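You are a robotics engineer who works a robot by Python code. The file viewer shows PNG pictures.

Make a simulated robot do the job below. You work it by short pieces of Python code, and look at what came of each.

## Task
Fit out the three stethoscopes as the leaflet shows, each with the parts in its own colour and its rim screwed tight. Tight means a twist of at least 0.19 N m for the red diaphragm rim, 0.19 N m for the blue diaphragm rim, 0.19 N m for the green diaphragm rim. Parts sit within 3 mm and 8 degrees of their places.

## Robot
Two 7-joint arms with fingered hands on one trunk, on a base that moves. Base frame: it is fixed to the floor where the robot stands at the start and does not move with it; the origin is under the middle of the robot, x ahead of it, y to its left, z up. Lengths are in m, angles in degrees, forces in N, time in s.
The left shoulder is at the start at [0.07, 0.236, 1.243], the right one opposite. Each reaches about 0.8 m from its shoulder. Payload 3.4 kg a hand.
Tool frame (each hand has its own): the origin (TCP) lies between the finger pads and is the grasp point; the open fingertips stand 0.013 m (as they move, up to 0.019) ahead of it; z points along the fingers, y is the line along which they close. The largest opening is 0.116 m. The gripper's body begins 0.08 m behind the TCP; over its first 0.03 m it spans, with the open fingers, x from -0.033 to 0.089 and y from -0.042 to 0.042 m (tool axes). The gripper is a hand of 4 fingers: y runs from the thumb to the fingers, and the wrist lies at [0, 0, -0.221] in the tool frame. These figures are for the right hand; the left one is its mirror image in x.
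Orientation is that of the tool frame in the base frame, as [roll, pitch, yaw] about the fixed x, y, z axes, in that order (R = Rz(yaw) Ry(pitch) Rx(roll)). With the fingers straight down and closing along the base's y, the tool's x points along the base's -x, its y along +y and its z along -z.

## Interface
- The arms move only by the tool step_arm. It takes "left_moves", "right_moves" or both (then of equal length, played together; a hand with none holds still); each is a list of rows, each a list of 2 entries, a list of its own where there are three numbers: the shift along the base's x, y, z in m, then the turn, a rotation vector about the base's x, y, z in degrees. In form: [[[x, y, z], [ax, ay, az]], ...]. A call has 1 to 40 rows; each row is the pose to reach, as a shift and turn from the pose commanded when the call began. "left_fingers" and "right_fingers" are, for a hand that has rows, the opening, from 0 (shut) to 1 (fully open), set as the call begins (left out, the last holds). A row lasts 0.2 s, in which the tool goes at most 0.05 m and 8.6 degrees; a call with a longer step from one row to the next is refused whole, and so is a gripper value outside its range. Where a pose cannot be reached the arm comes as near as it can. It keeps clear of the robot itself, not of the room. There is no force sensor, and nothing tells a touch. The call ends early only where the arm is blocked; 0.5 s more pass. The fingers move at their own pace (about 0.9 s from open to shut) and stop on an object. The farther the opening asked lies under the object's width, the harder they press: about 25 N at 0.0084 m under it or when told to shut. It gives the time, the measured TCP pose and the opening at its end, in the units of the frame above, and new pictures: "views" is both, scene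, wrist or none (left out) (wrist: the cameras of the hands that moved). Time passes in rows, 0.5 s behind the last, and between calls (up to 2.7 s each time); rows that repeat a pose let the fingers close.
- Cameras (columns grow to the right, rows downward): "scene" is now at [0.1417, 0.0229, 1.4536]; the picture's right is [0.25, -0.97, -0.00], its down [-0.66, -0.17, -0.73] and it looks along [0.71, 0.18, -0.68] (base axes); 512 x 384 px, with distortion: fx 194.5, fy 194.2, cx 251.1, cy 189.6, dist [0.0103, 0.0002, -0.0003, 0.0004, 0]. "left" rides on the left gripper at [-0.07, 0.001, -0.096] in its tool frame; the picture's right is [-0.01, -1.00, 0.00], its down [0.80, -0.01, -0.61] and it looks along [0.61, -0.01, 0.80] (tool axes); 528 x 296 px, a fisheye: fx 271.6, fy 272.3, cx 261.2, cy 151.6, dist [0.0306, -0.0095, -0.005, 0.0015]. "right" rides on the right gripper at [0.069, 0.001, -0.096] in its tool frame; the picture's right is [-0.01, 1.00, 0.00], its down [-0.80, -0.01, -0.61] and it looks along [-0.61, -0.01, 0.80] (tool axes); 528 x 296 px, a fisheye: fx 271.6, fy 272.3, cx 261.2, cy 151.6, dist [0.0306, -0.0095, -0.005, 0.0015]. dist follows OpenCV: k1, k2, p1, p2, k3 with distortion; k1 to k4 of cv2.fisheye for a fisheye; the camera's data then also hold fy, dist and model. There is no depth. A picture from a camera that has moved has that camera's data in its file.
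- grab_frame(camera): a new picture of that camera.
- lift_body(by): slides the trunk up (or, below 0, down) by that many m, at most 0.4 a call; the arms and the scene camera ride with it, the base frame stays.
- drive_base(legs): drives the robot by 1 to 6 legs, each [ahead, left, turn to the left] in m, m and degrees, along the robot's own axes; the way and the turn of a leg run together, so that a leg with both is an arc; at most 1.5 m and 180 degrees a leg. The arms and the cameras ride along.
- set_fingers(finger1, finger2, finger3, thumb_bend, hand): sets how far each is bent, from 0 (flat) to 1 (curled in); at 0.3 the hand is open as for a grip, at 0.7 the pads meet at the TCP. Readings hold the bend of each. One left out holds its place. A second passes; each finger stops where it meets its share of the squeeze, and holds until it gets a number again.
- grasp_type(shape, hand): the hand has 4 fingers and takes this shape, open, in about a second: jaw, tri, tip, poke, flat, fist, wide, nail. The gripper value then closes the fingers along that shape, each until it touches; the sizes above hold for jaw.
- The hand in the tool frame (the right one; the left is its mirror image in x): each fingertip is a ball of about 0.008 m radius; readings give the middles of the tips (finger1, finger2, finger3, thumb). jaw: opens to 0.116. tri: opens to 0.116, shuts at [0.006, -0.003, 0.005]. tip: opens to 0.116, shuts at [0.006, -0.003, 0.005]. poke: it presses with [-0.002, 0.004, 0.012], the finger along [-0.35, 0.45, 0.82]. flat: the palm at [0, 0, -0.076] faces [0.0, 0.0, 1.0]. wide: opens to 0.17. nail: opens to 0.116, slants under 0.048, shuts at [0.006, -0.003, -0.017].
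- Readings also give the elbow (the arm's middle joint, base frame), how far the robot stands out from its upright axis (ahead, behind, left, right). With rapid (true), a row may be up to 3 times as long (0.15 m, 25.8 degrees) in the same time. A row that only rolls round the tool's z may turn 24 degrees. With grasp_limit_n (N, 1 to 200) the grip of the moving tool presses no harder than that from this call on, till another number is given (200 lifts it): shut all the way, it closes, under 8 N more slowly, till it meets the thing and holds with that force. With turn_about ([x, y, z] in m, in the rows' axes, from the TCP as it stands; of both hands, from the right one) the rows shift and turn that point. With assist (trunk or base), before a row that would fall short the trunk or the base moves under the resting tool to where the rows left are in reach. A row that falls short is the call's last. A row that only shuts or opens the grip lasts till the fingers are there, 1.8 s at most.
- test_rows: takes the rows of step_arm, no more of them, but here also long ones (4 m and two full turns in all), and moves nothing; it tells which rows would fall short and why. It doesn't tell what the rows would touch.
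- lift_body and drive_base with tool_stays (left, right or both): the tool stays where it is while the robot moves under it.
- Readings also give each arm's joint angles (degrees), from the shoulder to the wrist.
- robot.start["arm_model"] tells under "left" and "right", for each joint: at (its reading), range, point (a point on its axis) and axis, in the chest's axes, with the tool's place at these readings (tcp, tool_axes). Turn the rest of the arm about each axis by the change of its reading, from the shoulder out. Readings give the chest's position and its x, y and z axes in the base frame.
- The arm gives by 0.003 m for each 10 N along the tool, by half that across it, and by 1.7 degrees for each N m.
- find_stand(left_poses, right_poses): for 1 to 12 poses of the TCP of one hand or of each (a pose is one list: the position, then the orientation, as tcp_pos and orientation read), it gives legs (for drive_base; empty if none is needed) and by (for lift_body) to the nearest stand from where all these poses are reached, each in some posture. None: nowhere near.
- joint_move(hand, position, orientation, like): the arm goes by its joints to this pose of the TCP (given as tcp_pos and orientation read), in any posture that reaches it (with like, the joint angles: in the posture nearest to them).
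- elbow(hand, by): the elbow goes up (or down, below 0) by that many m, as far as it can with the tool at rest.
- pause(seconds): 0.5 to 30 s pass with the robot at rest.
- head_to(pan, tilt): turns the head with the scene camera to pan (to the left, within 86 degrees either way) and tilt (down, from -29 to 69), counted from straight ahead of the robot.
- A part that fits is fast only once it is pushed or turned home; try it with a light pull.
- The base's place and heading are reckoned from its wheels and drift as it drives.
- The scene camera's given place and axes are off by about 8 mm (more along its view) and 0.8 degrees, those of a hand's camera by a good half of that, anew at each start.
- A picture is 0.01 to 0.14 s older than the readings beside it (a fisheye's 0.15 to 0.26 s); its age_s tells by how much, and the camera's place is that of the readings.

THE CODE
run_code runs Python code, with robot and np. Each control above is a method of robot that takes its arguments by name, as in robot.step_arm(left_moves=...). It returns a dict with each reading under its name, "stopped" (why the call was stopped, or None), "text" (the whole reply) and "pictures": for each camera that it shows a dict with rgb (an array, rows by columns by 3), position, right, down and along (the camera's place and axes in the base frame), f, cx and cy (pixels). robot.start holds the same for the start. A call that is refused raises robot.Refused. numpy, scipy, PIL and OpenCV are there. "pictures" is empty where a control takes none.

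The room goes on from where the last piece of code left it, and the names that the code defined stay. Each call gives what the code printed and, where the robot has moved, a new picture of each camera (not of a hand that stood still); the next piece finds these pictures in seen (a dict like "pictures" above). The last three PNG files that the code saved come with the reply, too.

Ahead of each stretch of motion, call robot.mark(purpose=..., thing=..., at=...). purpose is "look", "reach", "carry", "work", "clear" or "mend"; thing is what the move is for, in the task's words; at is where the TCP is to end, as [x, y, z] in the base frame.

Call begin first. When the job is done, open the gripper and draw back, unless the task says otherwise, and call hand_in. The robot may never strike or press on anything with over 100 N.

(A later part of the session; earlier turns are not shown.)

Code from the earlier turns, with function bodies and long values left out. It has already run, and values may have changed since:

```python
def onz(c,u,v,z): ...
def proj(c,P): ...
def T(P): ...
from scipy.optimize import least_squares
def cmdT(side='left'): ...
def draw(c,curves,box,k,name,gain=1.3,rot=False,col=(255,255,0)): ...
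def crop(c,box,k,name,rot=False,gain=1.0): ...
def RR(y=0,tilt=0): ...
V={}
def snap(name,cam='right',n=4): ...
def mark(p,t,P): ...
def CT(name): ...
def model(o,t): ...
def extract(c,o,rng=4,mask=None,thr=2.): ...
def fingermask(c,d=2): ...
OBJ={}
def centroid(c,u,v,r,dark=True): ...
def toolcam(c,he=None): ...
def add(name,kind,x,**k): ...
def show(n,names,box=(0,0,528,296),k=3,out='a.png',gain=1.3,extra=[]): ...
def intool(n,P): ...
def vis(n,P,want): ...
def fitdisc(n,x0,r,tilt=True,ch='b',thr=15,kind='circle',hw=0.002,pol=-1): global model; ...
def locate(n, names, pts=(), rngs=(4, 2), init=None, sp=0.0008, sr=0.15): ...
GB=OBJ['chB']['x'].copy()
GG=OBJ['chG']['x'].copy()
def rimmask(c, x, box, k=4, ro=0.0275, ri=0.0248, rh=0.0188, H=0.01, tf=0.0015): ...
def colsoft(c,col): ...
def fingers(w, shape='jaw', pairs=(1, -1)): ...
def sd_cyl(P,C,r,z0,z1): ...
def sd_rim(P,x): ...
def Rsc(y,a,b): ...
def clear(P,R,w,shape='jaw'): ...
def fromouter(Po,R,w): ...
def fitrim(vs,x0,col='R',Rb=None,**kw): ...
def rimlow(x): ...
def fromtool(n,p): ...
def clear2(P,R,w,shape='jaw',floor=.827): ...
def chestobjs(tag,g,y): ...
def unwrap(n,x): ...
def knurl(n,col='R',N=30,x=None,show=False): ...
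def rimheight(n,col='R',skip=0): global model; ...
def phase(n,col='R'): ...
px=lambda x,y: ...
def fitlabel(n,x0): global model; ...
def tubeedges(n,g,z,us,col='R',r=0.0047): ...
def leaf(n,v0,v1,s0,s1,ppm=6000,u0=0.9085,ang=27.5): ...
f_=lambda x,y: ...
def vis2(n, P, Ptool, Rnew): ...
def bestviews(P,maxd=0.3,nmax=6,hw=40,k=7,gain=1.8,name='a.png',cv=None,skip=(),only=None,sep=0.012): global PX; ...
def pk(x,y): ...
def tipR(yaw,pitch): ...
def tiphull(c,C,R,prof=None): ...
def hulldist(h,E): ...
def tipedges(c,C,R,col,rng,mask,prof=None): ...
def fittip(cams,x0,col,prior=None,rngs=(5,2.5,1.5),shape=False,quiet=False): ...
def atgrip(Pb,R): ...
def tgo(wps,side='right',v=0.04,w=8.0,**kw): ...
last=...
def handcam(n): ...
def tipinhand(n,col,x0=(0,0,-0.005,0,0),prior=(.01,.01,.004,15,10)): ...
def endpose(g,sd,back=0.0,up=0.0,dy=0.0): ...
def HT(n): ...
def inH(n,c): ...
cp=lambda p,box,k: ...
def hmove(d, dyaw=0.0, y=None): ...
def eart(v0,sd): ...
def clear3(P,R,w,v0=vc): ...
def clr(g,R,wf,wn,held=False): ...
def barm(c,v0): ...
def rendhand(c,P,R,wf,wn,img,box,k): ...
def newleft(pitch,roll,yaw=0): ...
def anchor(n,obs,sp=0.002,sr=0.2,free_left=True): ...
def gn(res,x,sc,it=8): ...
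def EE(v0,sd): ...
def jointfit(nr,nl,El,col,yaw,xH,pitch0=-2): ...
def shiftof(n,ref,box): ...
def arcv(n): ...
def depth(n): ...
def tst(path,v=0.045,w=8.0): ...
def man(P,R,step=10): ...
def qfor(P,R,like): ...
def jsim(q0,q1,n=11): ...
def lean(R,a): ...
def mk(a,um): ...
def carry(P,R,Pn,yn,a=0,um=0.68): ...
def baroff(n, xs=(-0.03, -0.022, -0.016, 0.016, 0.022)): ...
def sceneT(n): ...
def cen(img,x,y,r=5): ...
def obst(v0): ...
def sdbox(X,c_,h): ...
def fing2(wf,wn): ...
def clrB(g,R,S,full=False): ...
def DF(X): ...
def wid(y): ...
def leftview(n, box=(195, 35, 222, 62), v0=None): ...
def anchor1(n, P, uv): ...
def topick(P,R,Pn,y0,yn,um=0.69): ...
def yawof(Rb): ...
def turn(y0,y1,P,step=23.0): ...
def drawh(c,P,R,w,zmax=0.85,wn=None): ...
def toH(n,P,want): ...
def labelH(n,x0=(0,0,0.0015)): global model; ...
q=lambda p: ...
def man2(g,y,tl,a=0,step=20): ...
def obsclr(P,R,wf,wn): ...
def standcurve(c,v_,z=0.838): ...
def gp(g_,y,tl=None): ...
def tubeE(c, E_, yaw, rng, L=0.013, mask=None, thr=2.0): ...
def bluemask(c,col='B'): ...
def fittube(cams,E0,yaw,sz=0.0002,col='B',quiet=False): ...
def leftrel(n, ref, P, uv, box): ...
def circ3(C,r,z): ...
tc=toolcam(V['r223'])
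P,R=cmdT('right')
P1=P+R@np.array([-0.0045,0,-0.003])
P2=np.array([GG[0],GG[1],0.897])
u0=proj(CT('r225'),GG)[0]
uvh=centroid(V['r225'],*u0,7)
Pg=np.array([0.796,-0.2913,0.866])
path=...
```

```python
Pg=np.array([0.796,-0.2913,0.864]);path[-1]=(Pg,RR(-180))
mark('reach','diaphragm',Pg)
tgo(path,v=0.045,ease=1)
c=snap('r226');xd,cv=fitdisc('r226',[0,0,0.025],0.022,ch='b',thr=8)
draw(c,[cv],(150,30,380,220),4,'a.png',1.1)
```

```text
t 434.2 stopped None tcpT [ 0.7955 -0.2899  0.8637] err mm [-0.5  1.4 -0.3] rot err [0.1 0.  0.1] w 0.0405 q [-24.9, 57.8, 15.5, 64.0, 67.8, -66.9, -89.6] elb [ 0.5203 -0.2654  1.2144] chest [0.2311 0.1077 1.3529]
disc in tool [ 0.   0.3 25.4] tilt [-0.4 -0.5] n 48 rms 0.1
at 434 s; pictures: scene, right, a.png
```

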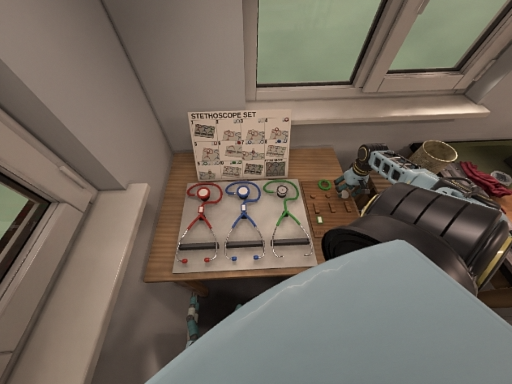

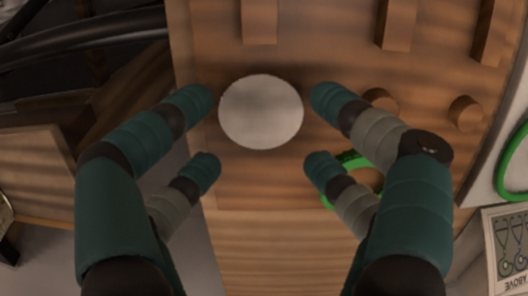

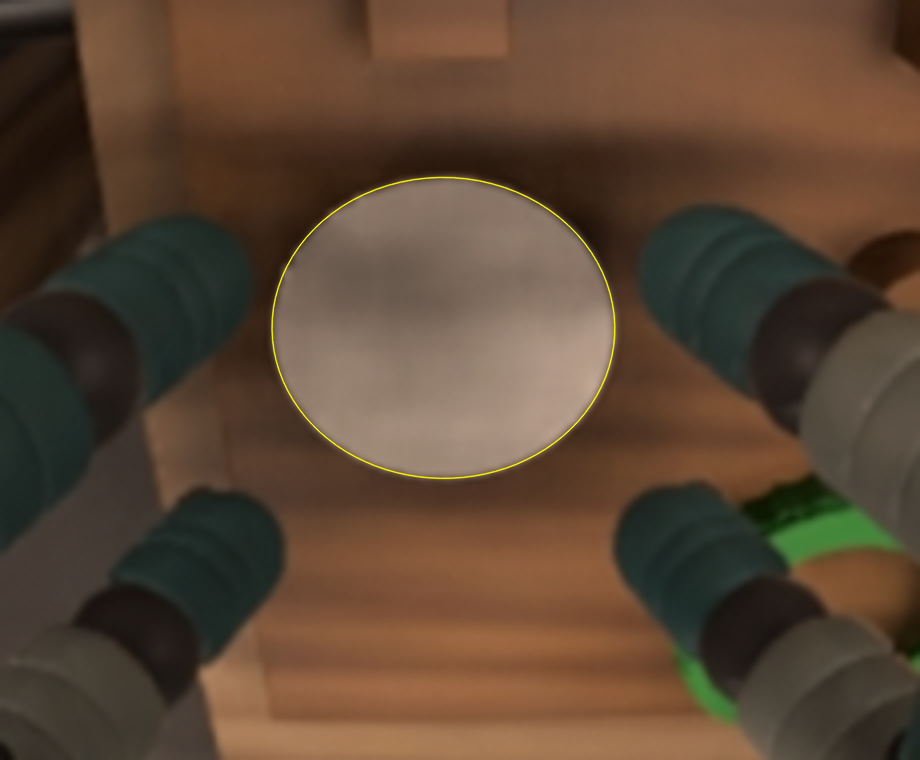

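```python
P,R=cmdT('right');Pd=P+R@(xd[:3]-np.array([-0.0001,0.0005,0.0054]))
mark('reach','diaphragm',Pd)
tgo([(P+(Pd-P)*0.55,R),(Pd,R)],v=0.012,ease=1)
c=snap('r227');xd,cv=fitdisc('r227',[0,0,0.006],0.022,ch='b',thr=8);print(last['right_fingertips'])
draw(c,[cv],(170,70,360,220),5,'a.png',1.1)
```

```text
t 435.2 stopped None tcpT [ 0.7955 -0.2913  0.8446] err mm [-0.4  0.3  0.6] rot err [0.1 0.1 0.2] w 0.0405 q [-19.7, 56.1, 11.4, 59.0, 66.7, -65.1, -92.0] elb [ 0.5262 -0.2526  1.2058] chest [0.2313 0.1077 1.3529]
disc in tool [ 0.1 -0.2  5.5] tilt [-0.3 -0.9] n 48 rms 0.1
[[0.0187, 0.0276, 0.0048], [-0.0181, 0.0287, 0.0051], [-0.0187, -0.0279, 0.0038], [0.0179, -0.028, 0.0047]]
at 435 s; pictures: scene, right, a.png
```

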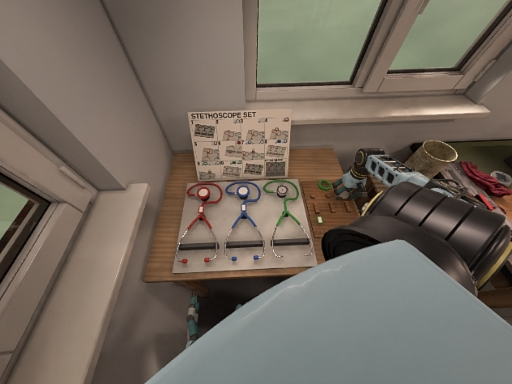

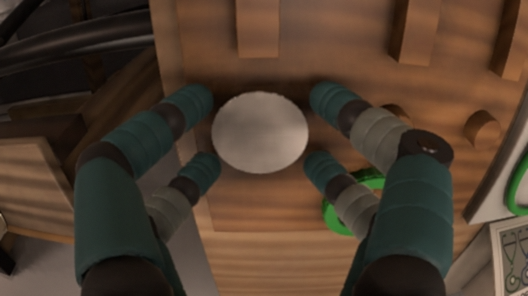

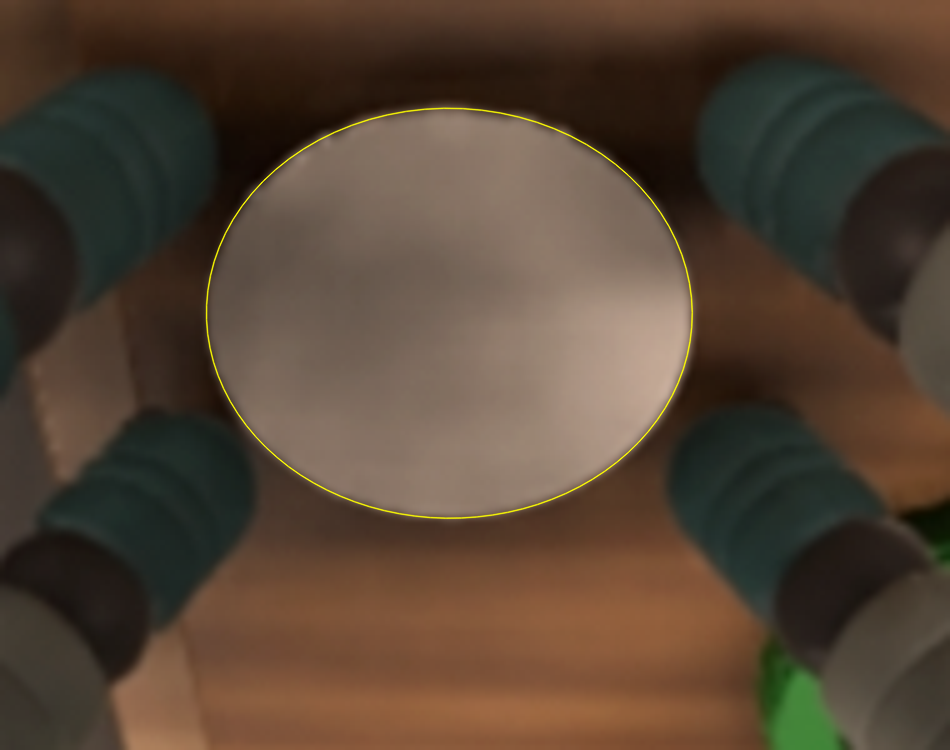

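```python
P,R=cmdT('right');Pd=P+R@np.array([0.0001,-0.0006,-0.0003])
tgo([(Pd,R)]*5,f=0.0275/0.116,grasp_limit_n=2)
c=snap('r228');xd,cv=fitdisc('r228',[0,0,0.006],0.022,ch='b',thr=8);print(last['right_fingertips'])
draw(c,[cv],(170,70,360,220),5,'a.png',1.1)
```

```text
t 436.9 stopped None tcpT [ 0.7955 -0.2914  0.8446] err mm [-0.3  0.8  0.3] rot err [0.1 0.  0.1] w 0.0289 q [-19.8, 56.1, 11.5, 59.1, 66.7, -65.1, -91.9] elb [ 0.5248 -0.2579  1.2052] chest [0.2313 0.1077 1.3529]
disc in tool [-0.8  0.5  4.4] tilt [-1.4 -0.8] n 42 rms 0.14
[[0.0185, 0.0208, 0.0043], [-0.0187, 0.0216, 0.0041], [-0.0196, -0.0217, 0.0044], [0.0185, -0.0219, 0.0039]]
at 437 s; pictures: scene, right, a.png
```

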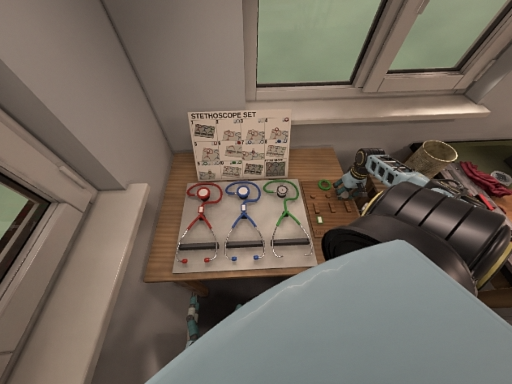

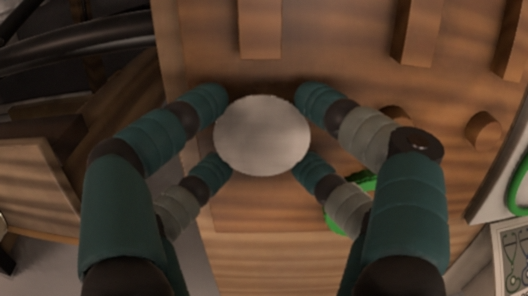

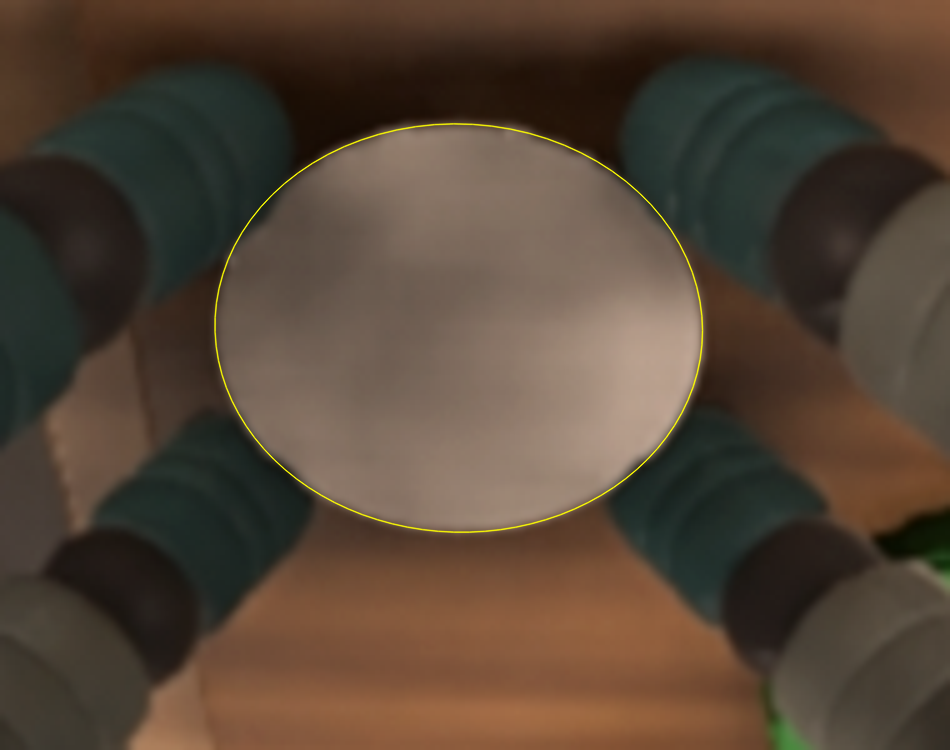

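```python
P,R=cmdT('right');Ph=np.array([GG[0],GG[1],0.887]);print(clear2([GG[0],GG[1],0.8788],R,0.037))
path=[(P+[0,0,0.006],R),(P+[0,0.003,0.02],R),(np.array([0.798,-0.255,0.885]),R),(np.array([0.805,-0.16,0.902]),R),(np.array([0.812,-0.06,0.902]),R),(Ph+[0,-0.008,0.007],R),(Ph,R)]
mark('carry','diaphragm',Ph)
tgo(path,v=0.04,ease=1)
c=snap('r229');xd,cv=fitdisc('r229',[0,0,0.005],0.022,ch='b',thr=8);print(last['right_fingertips'])
y=-180
add('G180base','circle',[GG[0],GG[1],0.8303,0.0197],ch='g',pol=1,thr=3,arc=(y-40,y+40));add('G180wall','circle',[GG[0],GG[1],0.8598,0.0241],ch='g',pol=-1,thr=3,arc=(y-28,y+28));add('Ggas','ring',[GG[0],GG[1],0.866,0.0195],**{k:v for k,v in OBJ['Bgas'].items() if k not in('kind','x')})
print(OBJ['Bgas'],OBJ['B180base'],OBJ['B180wall'])
locate('r229',['G180base','G180wall','Ggas']);print(intool('r229',GG))
show('r229',['G180base','G180wall','Ggas'],(170,30,360,200),6,'a.png',1.3,extra=[cv])
```

```text
{'tube': (11.2, (1, 1)), 'chest': (1.7, (1, 1)), 'plate': (35.8, (1, 1))}
t 439.8 stopped None tcpT [ 0.813  -0.0219  0.8861] err mm [-0.9  1.9 -0.9] rot err [-0.   0.1  0.1] w 0.0287 q [5.6, 48.2, -13.7, 85.0, 48.7, -82.1, -51.5] elb [ 0.5701 -0.1901  1.1716] chest [0.2321 0.1078 1.3535]
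disc in tool [-0.6  0.5  3.4] tilt [-0.1  0.4] n 31 rms 0.16
[[0.0185, 0.0208, 0.0043], [-0.0191, 0.0215, 0.0041], [-0.0196, -0.0217, 0.0044], [0.0179, -0.0218, 0.0046]]
{'kind': 'ring', 'x': array([0.8143, 0.1443, 0.866 , 0.0195]), 'ch': 'g', 'hw': 0.002, 'thr': 3, 'arc': (145, 215)} {'kind': 'circle', 'x': array([0.8143, 0.1443, 0.8303, 0.0197]), 'ch': 'g', 'pol': 1, 'thr': 3, 'arc': (140, 220)} {'kind': 'circle', 'x': array([0.8143, 0.1443, 0.8598, 0.0241]), 'ch': 'g', 'pol': -1, 'thr': 3, 'arc': (152, 208)}
r229 dv [ 0.6 -0.9  1. ] [ 0.03  0.02 -0.04] {'G180base': 24, 'G180wall': 24, 'Ggas': 24}
[-0.0002  0.0003  0.0228]
at 440 s; pictures: scene, right, a.png
```

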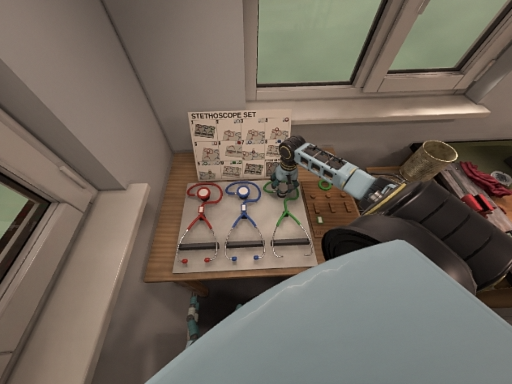

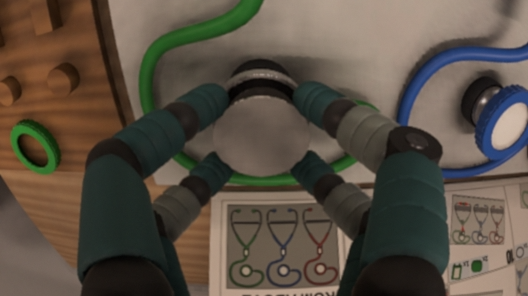

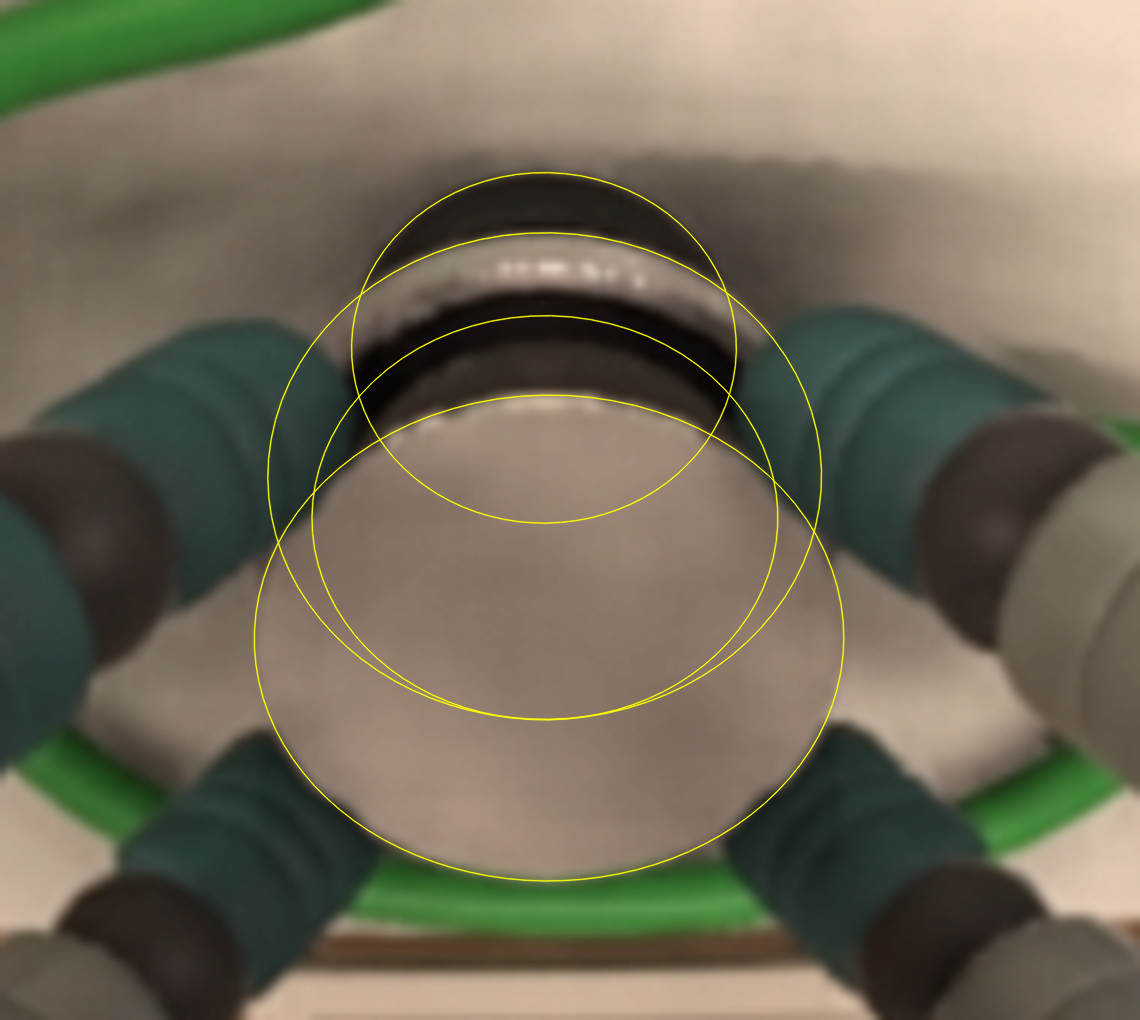

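```python
print('blue ref',intool('r151',GB),intool('r152',GB))
Pd=vis('r229',GG,(-0.0005,0.0005,0.0136));P,R=cmdT('right')
mark('carry','diaphragm',Pd)
tgo([(Pd,R)],v=0.006,ease=1)
c=snap('r230');xd,cv=fitdisc('r230',[0,0,0.004],0.022,ch='b',thr=8);print(last['right_fingertips'])
locate('r230',['G180base','G180wall']);print(intool('r230',GG))
show('r230',['G180base','G180wall'],(190,45,340,190),6,'a.png',1.3,extra=[cv])
show('r151',['B180base','B180wall'],(190,45,340,190),6,'b.png',1.3)
```

```text
blue ref [-0.0003  0.0009  0.0152] [-0.0001  0.0001  0.0118]
t 440.6 stopped None tcpT [ 0.8133 -0.0227  0.8788] err mm [-0.2  1.3  1. ] rot err [0.1 0.  0.1] w 0.0287 q [5.7, 47.6, -14.1, 83.6, 48.3, -80.9, -52.1] elb [ 0.565  -0.189   1.1691] chest [0.2309 0.1088 1.3523]
disc in tool [-0.8  0.5  3.8] tilt [-0.1 -0.5] n 32 rms 0.24
[[0.0185, 0.0208, 0.0043], [-0.019, 0.022, 0.0042], [-0.0196, -0.0217, 0.0044], [0.0179, -0.0218, 0.0046]]
r230 dv [ 0.9 -1.4  0.4] [-0.08 -0.06 -0.06] {'G180base': 24, 'G180wall': 24}
[-0.0003  0.0005  0.014 ]
at 441 s; pictures: scene, right, a.png, b.png
```

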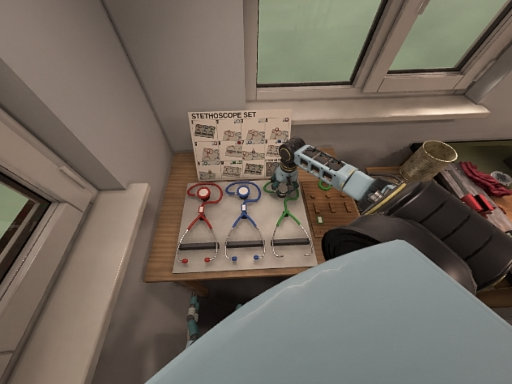

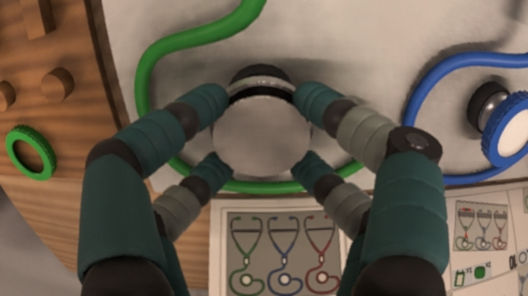

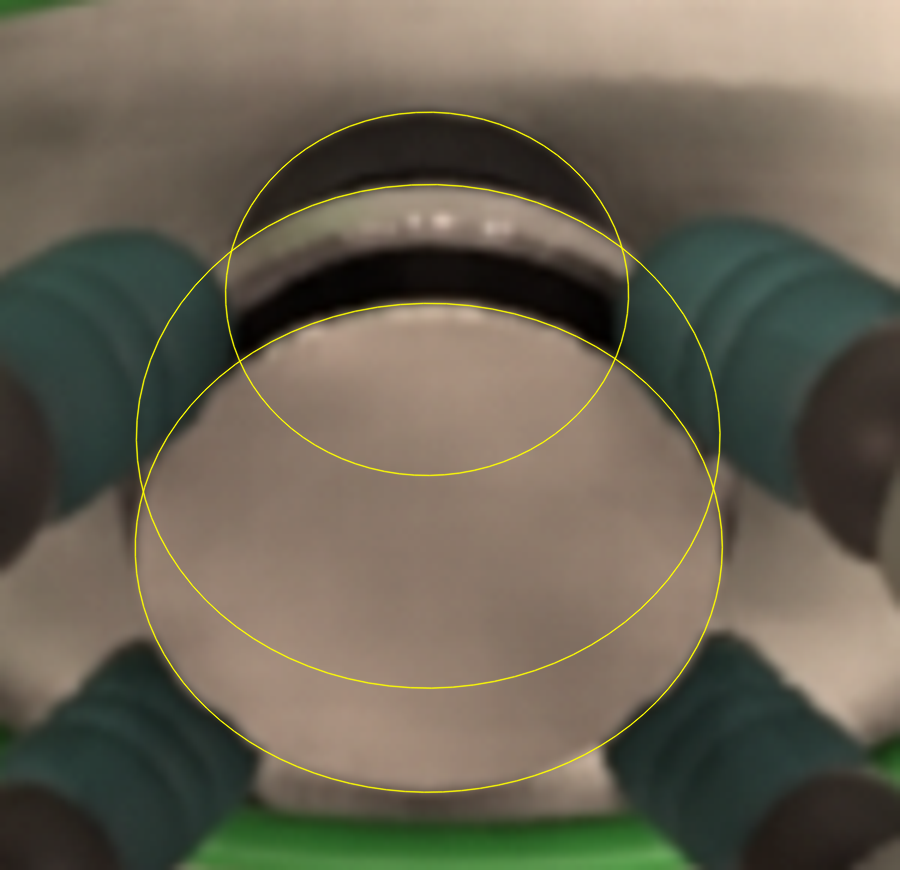

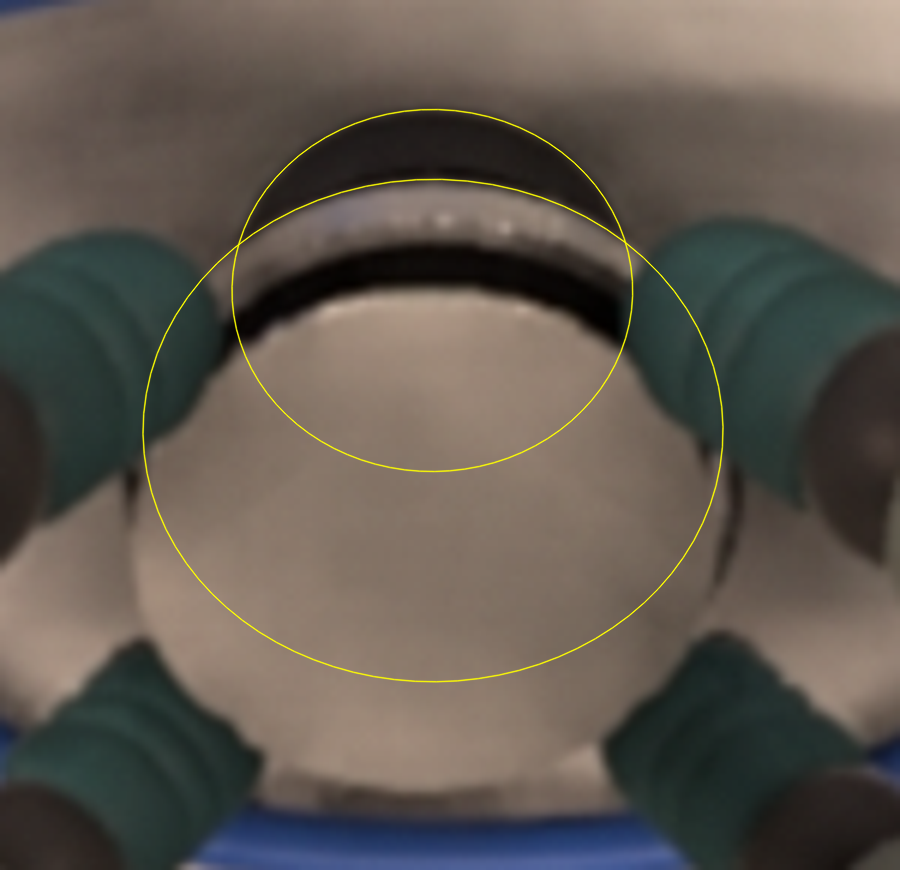

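```python
P,R=cmdT('right');Pd=P+R@np.array([0.0005,0,0.0001])
tgo([(Pd,R)],quiet=True)
c=snap('r231');xd,cv=fitdisc('r231',[0,0,0.004],0.022,ch='b',thr=8);locate('r231',['G180base','G180wall']);fl=intool('r231',GG);print(fl)
if np.linalg.norm(fl[:2]-xd[:2])<0.0006:
    mark('clear','diaphragm',Pd+[0,0,0.014])
    tgo([(Pd,R),(Pd,R),(Pd,R),(Pd+[0,0,0.004],R),(Pd+[0,0,0.014],R)],f=0.040/0.116,grasp_limit_n=10)
    c=snap('r232');locate('r232',['G180base','G180wall']);print(intool('r232',GG));xd,cv=fitdisc('r232',intool('r232',GG+[0,0,0.0025]),0.022,ch='b',thr=5)
    crop(c,(190,35,340,175),6,'a.png',gain=1.4)
    crop(V['r152'],(190,45,340,185),6,'b.png',gain=1.4)
```

```text
disc in tool [-1.5  0.5  3.7] tilt [-0.3 -5.2] n 22 rms 0.11
r231 dv [ 0.6 -1.5  0.3] [-0.1  -0.04 -0.06] {'G180base': 24, 'G180wall': 24}
[-0.0005  0.0005  0.0138]
at 441 s; pictures: scene
```

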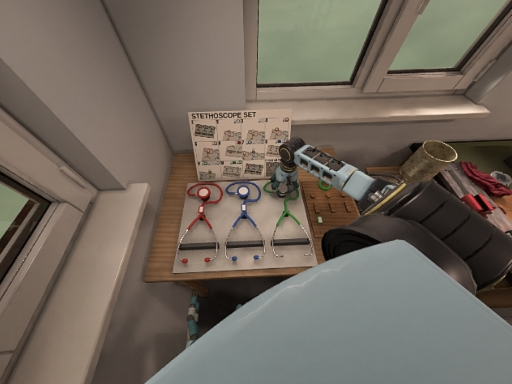

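```python
snap('r231b',n=10)
xd,cv=fitdisc('r231b',[-0.0007,0.0005,0.0037],0.022,ch='b',thr=4,tilt=False);xd,cv=fitdisc('r231b',[-0.0007,0.0005,0.0037],0.022,ch='b',thr=4)
draw(V['r231b'],[cv],(190,45,340,190),6,'a.png',1.3);crop(V['r231b'],(190,45,340,190),6,'b.png',gain=1.3)
```

```text
disc in tool [-0.8  0.5  3.8] tilt [-0. -0.] n 36 rms 0.25
disc in tool [-1.4  0.5  3.9] tilt [-0.7 -3.8] n 29 rms 0.12
at 441 s; pictures: a.png, b.png
```

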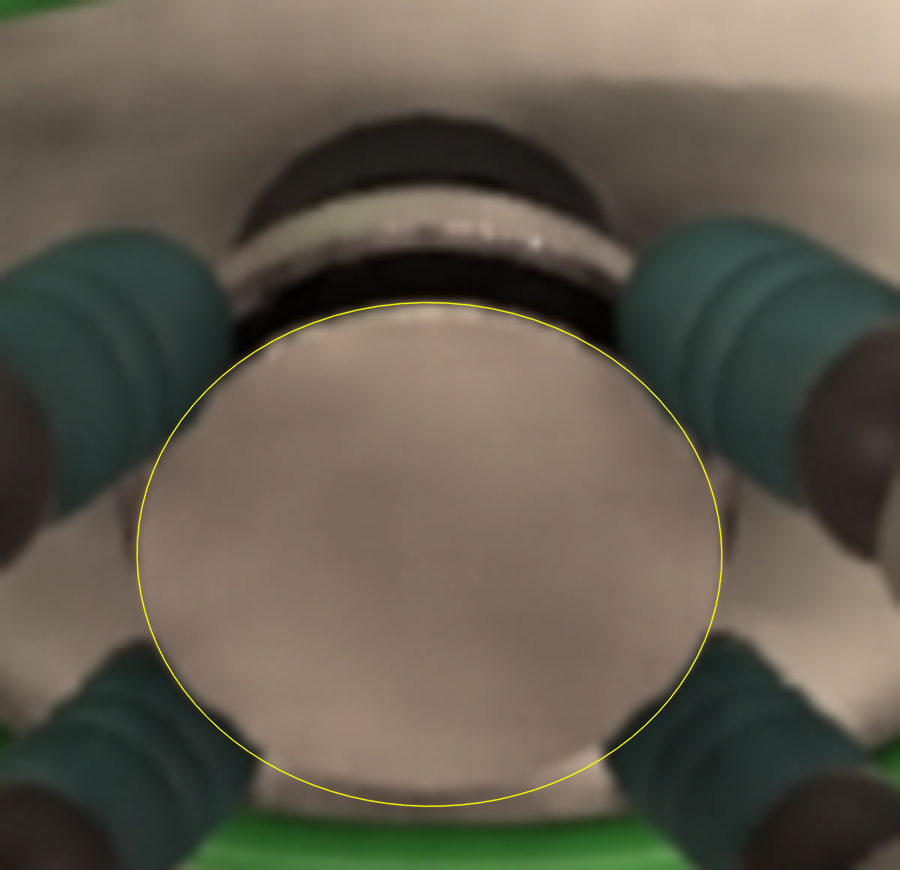

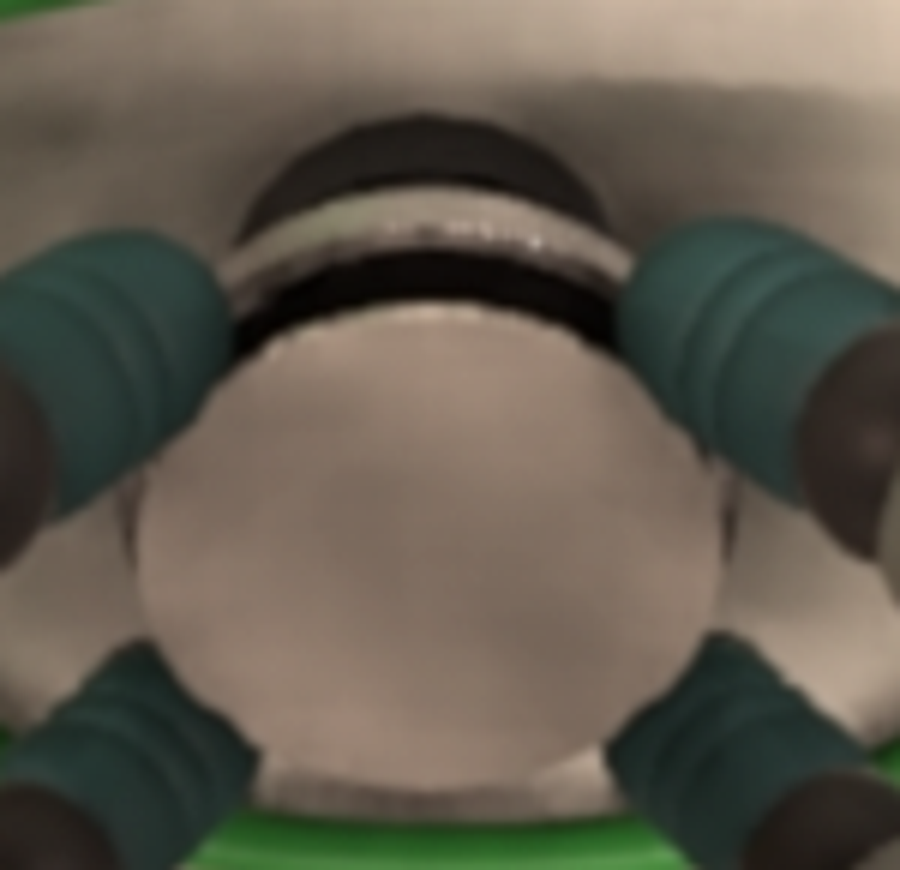

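```python
Pd,R=cmdT('right')
mark('clear','diaphragm',Pd+[0,0,0.014])
tgo([(Pd,R),(Pd,R),(Pd,R),(Pd+[0,0,0.004],R),(Pd+[0,0,0.014],R)],f=0.038/0.116,grasp_limit_n=10)
c=snap('r232',n=8);locate('r232',['G180base','G180wall']);print(intool('r232',GG));xd,cv=fitdisc('r232',intool('r232',GG+[0,0,0.0025]),0.022,ch='b',thr=3)
crop(c,(200,50,325,165),8,'a.png',gain=1.4)
crop(V['r152'],(195,60,325,180),8,'b.png',gain=1.4)
```

```text
t 442.9 stopped None tcpT [ 0.813  -0.0234  0.8921] err mm [-0.   0.6  0.4] rot err [0.1 0.  0.1] w 0.0391 q [5.2, 48.8, -13.2, 86.1, 49.2, -82.6, -51.1] elb [ 0.5679 -0.1954  1.1749] chest [0.2316 0.1074 1.3525]
r232 dv [-0.6 -0.8 -0.4] [-0.06 -0.01 -0.04] {'G180base': 24, 'G180wall': 24}
[-0.0008  0.0004  0.0262]
disc in tool [ 3.7 -0.  21.6] tilt [ -2.7 -10.4] n 34 rms 0.14
at 443 s; pictures: scene, right, a.png, b.png
```

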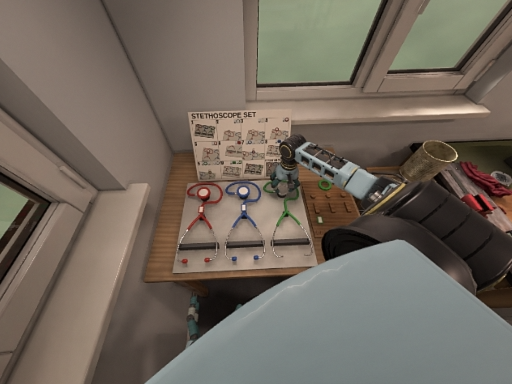

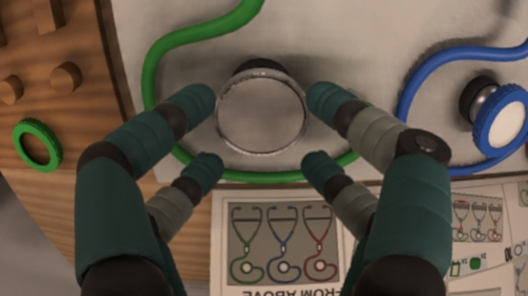

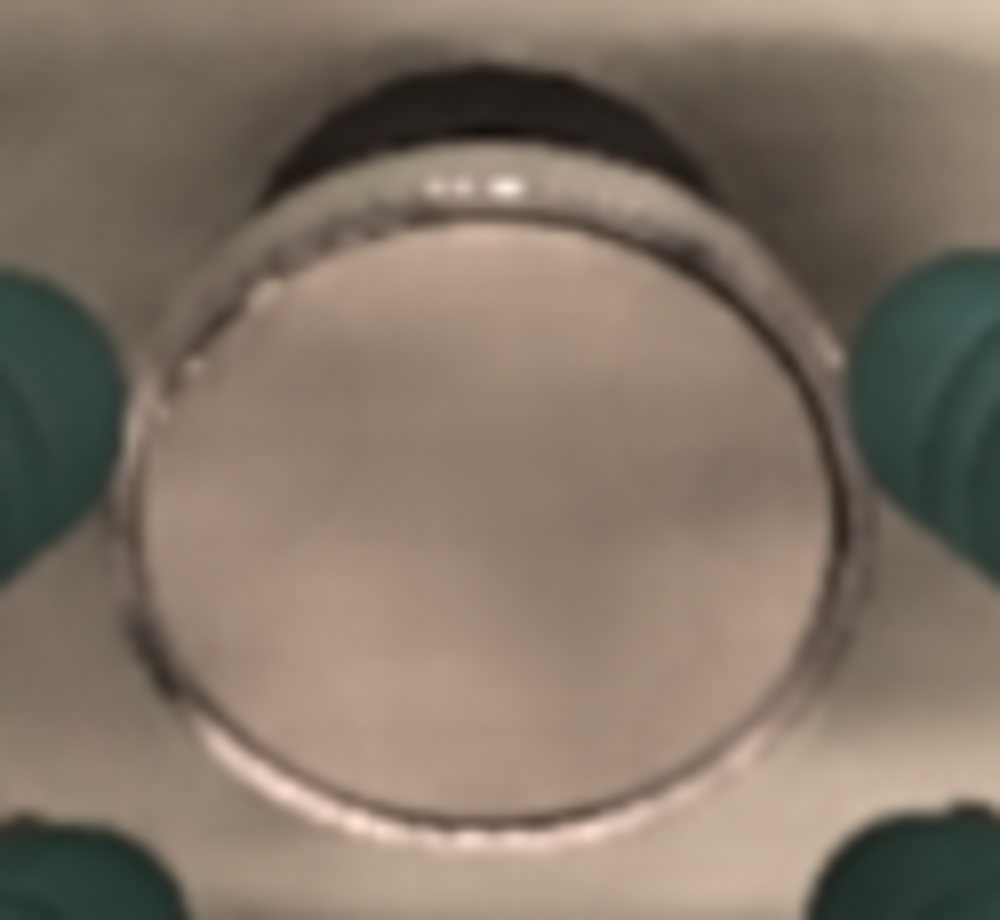

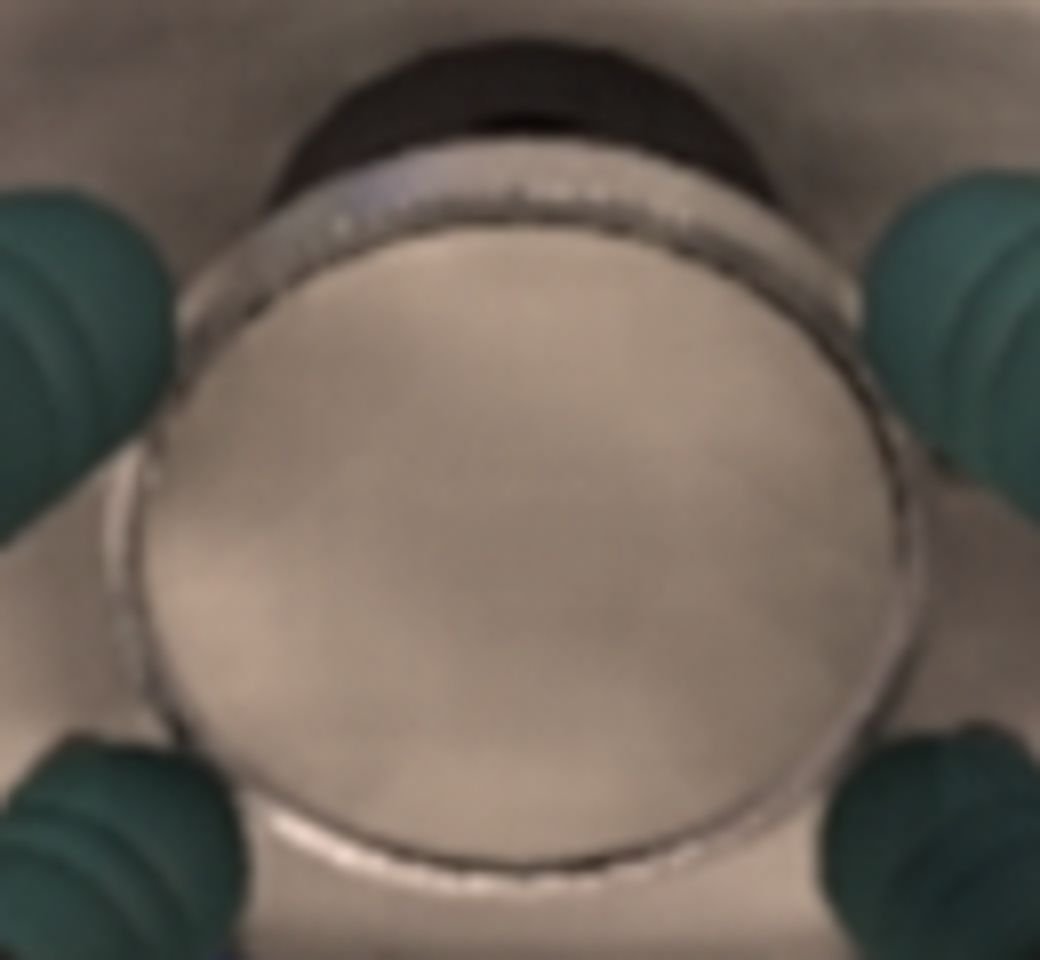

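```python
def diacheck(n,Gc):
    o=dict(kind='circle',x=np.array([Gc[0],Gc[1],0.8674,0.0218]),ch='g',pol=-1,thr=2);c=CT(n)
    for rng in (2.5,1.2):
        e=extract(c,o,rng,fingermask(c,0))
        so=least_squares(lambda y:((proj(c,model(dict(o,x=np.r_[y[:2],0.8674,y[2]]),e[:,0]))-e[:,1:3])*e[:,3:5]).sum(1),o['x'][[0,1,3]],loss='soft_l1',f_scale=0.3,x_scale=1e-3);o['x'][[0,1,3]]=so.x
    print(n,np.round((so.x[:2]-Gc[:2])*1e3,2),round(so.x[2]*1e3,2),len(e),np.round(np.median(np.abs(so.fun)),2))
diacheck('r232',GG);diacheck('r152',GB)
for i in range(153,170):
    n='r%d'%i;print(n,np.round(T(V[n]['cmd'][0]),4),round(yawof(V[n]['cmd'][1]),1),np.round(V[n]['tips'][:,1],4),end=' ')
    try: fitdisc(n,[0,0,{153:.024}.get(i,.005)],0.0188,ch='B',thr=4,pol=1)
    except Exception as e: print(e)
print(OBJ['rimG'],OBJ['rimRed'],OBJ['B80dia'])
```

```text
r232 [-0.   -0.11] 21.83 45 0.1
r152 [-0.45 -0.23] 21.7 41 0.13
r153 [ 0.8536 -0.1597  0.86  ] -112.0 [ 0.033   0.033  -0.0329 -0.0332] disc in tool [-0.4  0.9 24.7] tilt [-0.3  0.2] n 46 rms 0.17
r154 [ 0.8533 -0.1592  0.841 ] -112.0 [ 0.033   0.033  -0.0329 -0.0332] disc in tool [0.6 0.2 6.5] tilt [-0.2  0.8] n 47 rms 0.11
r155 [ 0.8532 -0.1596  0.84  ] -112.0 [ 0.033   0.033  -0.0329 -0.0332] disc in tool [0.3 0.3 5.8] tilt [0.3 1.2] n 48 rms 0.14
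r156 [ 0.8532 -0.1596  0.8405] -112.0 [ 0.0304  0.0295 -0.0303 -0.0299] disc in tool [0.1 0.8 5.8] tilt [-0.2  1.1] n 48 rms 0.14
r157 [ 0.8532 -0.1596  0.8565] -112.0 [ 0.0288  0.0293 -0.0289 -0.0299] disc in tool [0.4 0.9 5.5] tilt [-0.3  1.1] n 48 rms 0.15
r158 [0.8143 0.1443 0.889 ] -80.0 [ 0.0288  0.0293 -0.0289 -0.0299] disc in tool [0.8 0.7 5.6] tilt [-0.   0.9] n 45 rms 0.17
r159 [0.8136 0.1454 0.88  ] -80.0 [ 0.0288  0.0293 -0.0289 -0.0299] disc in tool [0.7 0.7 5.9] tilt [0.7 0.7] n 48 rms 0.11
r160 [0.8135 0.1457 0.872 ] -80.0 [ 0.0288  0.0293 -0.0289 -0.0299] disc in tool [1.2 0.6 0.3] tilt [-0.1  0.8] n 47 rms 0.14
r161 [0.8135 0.1457 0.872 ] -80.0 [ 0.0295  0.0268 -0.0276 -0.029 ] disc in tool [1.  0.5 0.4] tilt [-0.   0.1] n 48 rms 0.19
r162 [0.8135 0.1457 0.872 ] -24.0 [ 0.0295  0.0279 -0.0276 -0.0293] disc in tool [ 1.6  0.9 -0.1] tilt [-0.4  0.7] n 45 rms 0.12
r163 [0.8135 0.1457 0.8715] -70.0 [ 0.0322  0.0323 -0.032  -0.0315] disc in tool [ 0.6 -0.1  1.2] tilt [ 0.3 -0.2] n 48 rms 0.11
r164 [0.8139 0.1458 0.8713] -70.0 [ 0.029   0.0278 -0.0283 -0.0292] disc in tool [ 1.4  0.4 -0.5] tilt [0.6 0.4] n 48 rms 0.15
r165 [0.8139 0.1458 0.8713] -65.0 [ 0.0274  0.0283 -0.0283 -0.0287] disc in tool [1.2 0.4 0.2] tilt [0.4 0.1] n 48 rms 0.1
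r166 [0.8139 0.1458 0.871 ] 105.0 [ 0.0322  0.0331 -0.0322 -0.0322] disc in tool [0.1 1.  0.7] tilt [-0.  -0.2] n 48 rms 0.14
r167 [0.8139 0.1458 0.871 ] 105.0 [ 0.027   0.029  -0.0292 -0.0276] disc in tool [0.2 1.  0.1] tilt [-0.1 -0.2] n 48 rms 0.15
r168 [0.8139 0.1458 0.871 ] 13.0 [ 0.027   0.029  -0.0275 -0.0276] disc in tool [1.1 1.  0.3] tilt [-0.3  0.2] n 48 rms 0.25
r169 [0.8139 0.1458 0.871 ] -3.0 [ 0.0297  0.029  -0.0275 -0.0282] disc in tool [2.1 1.1 0.1] tilt [0.3 0.4] n 46 rms 0.14
{'kind': 'circle', 'x': array([ 0.8538, -0.2254,  0.836 ,  0.0188]), 'ch': 'G', 'pol': 1, 'thr': 4, 'prior': <function <lambda>.<locals>.<lambda> at 0x7f25dbb56480>} {'kind': 'circle', 'x': array([0.8143, 0.3123, 0.8695, 0.0188]), 'ch': 'R', 'thr': 4, 'pol': 1} {'kind': 'circle', 'x': array([0.8143, 0.1443, 0.8674, 0.0218]), 'ch': 'g', 'pol': -1, 'thr': 1.5, 'arc': (60, 155)}
at 443 s; pictures: none, as the robot has not moved
```

```python
Pg=np.array([0.8538,-0.2254,0.860])
path=[(np.array([0.817,-0.05,0.906]),RR(-170)),(np.array([0.835,-0.14,0.902]),RR(-140)),(np.array([0.849,-0.205,0.882]),RR(-118)),(Pg+[0,0.003,0.006],RR(-112)),(Pg,RR(-112))]
print(tst(path))
mark('reach','green rim',Pg)
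tgo(path,v=0.045,ease=1,f=0.050/0.116)
c=snap('r233');xr,cv=fitdisc('r233',[0,0,0.024],0.0188,ch='G',thr=4,pol=1)
draw(c,[cv],(150,30,380,220),4,'a.png',1.2)
```

```text
(11, 'every row is in reach')
t 445.7 stopped None tcpT [ 0.8538 -0.2255  0.8605] err mm [ 0.  -0.1  0.5] rot err [-0.02  0.22 -0.  ] w 0.0497 q [3.6, 59.9, -12.4, 53.7, 68.8, -66.8, -152.2] elb [ 0.5769 -0.2228  1.2137] chest [0.2309 0.1077 1.3536]
disc in tool [ 1.   0.  24.1] tilt [0.1 0.5] n 47 rms 0.15
at 446 s; pictures: scene, right, a.png
```

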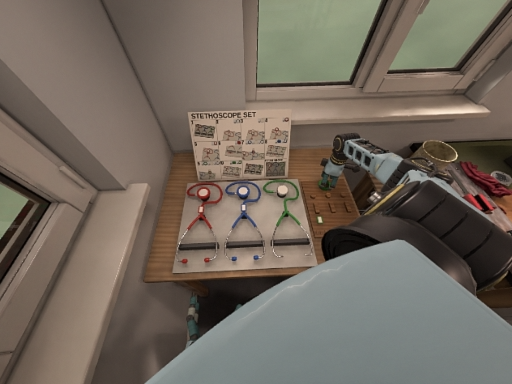

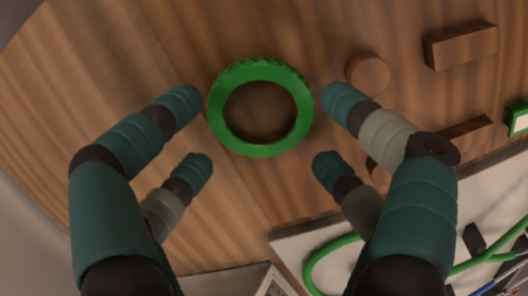

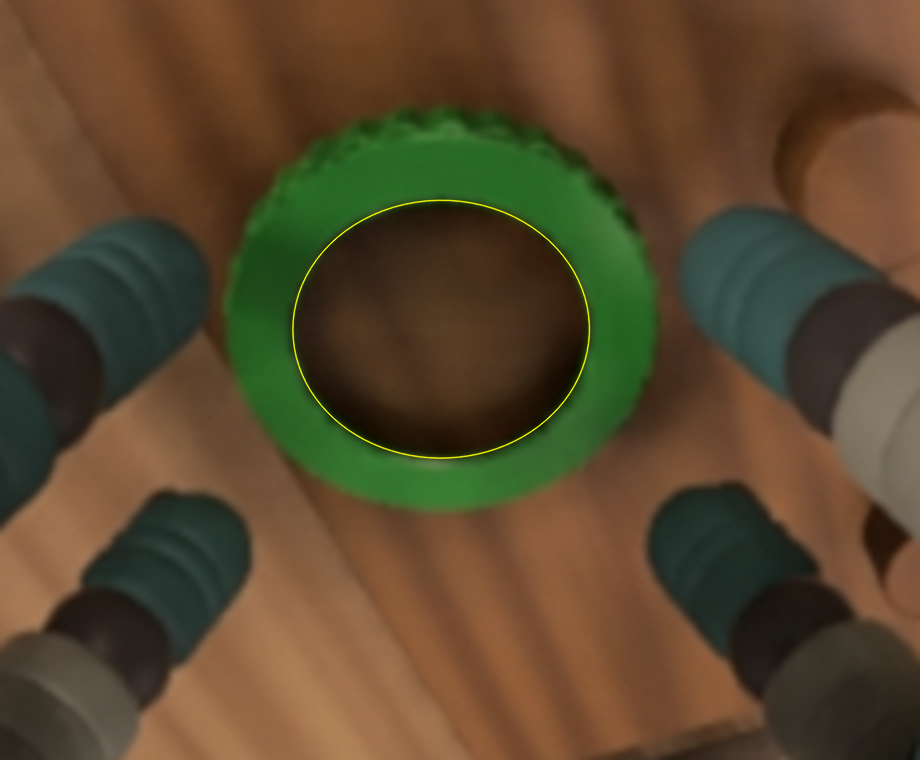

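```python
P,R=cmdT('right');Pd=P+R@(xr[:3]-np.array([0.0002,0.0005,0.0050]))
mark('reach','green rim',Pd)
tgo([(P+(Pd-P)*[1,1,0.55],R),(Pd,R)],v=0.012,ease=1)
c=snap('r234');xr,cv=fitdisc('r234',[0,0,0.006],0.0188,ch='G',thr=4,pol=1);print(last['right_fingertips'])
draw(c,[cv],(160,55,370,225),5,'a.png',1.2)
```

```text
t 446.5 stopped None tcpT [ 0.8549 -0.2256  0.8415] err mm [1.  0.6 0.6] rot err [ 0.02  0.32 -0.  ] w 0.0497 q [8.0, 56.5, -14.3, 47.4, 66.9, -65.4, -155.3] elb [ 0.5811 -0.2093  1.2037] chest [0.2314 0.1079 1.3536]
disc in tool [0.6 1.3 7.2] tilt [0.3 1.3] n 48 rms 0.15
[[0.0187, 0.0331, 0.0052], [-0.0177, 0.0334, 0.0048], [-0.019, -0.0318, 0.0038], [0.0194, -0.033, 0.0048]]
at 447 s; pictures: scene, right, a.png
```

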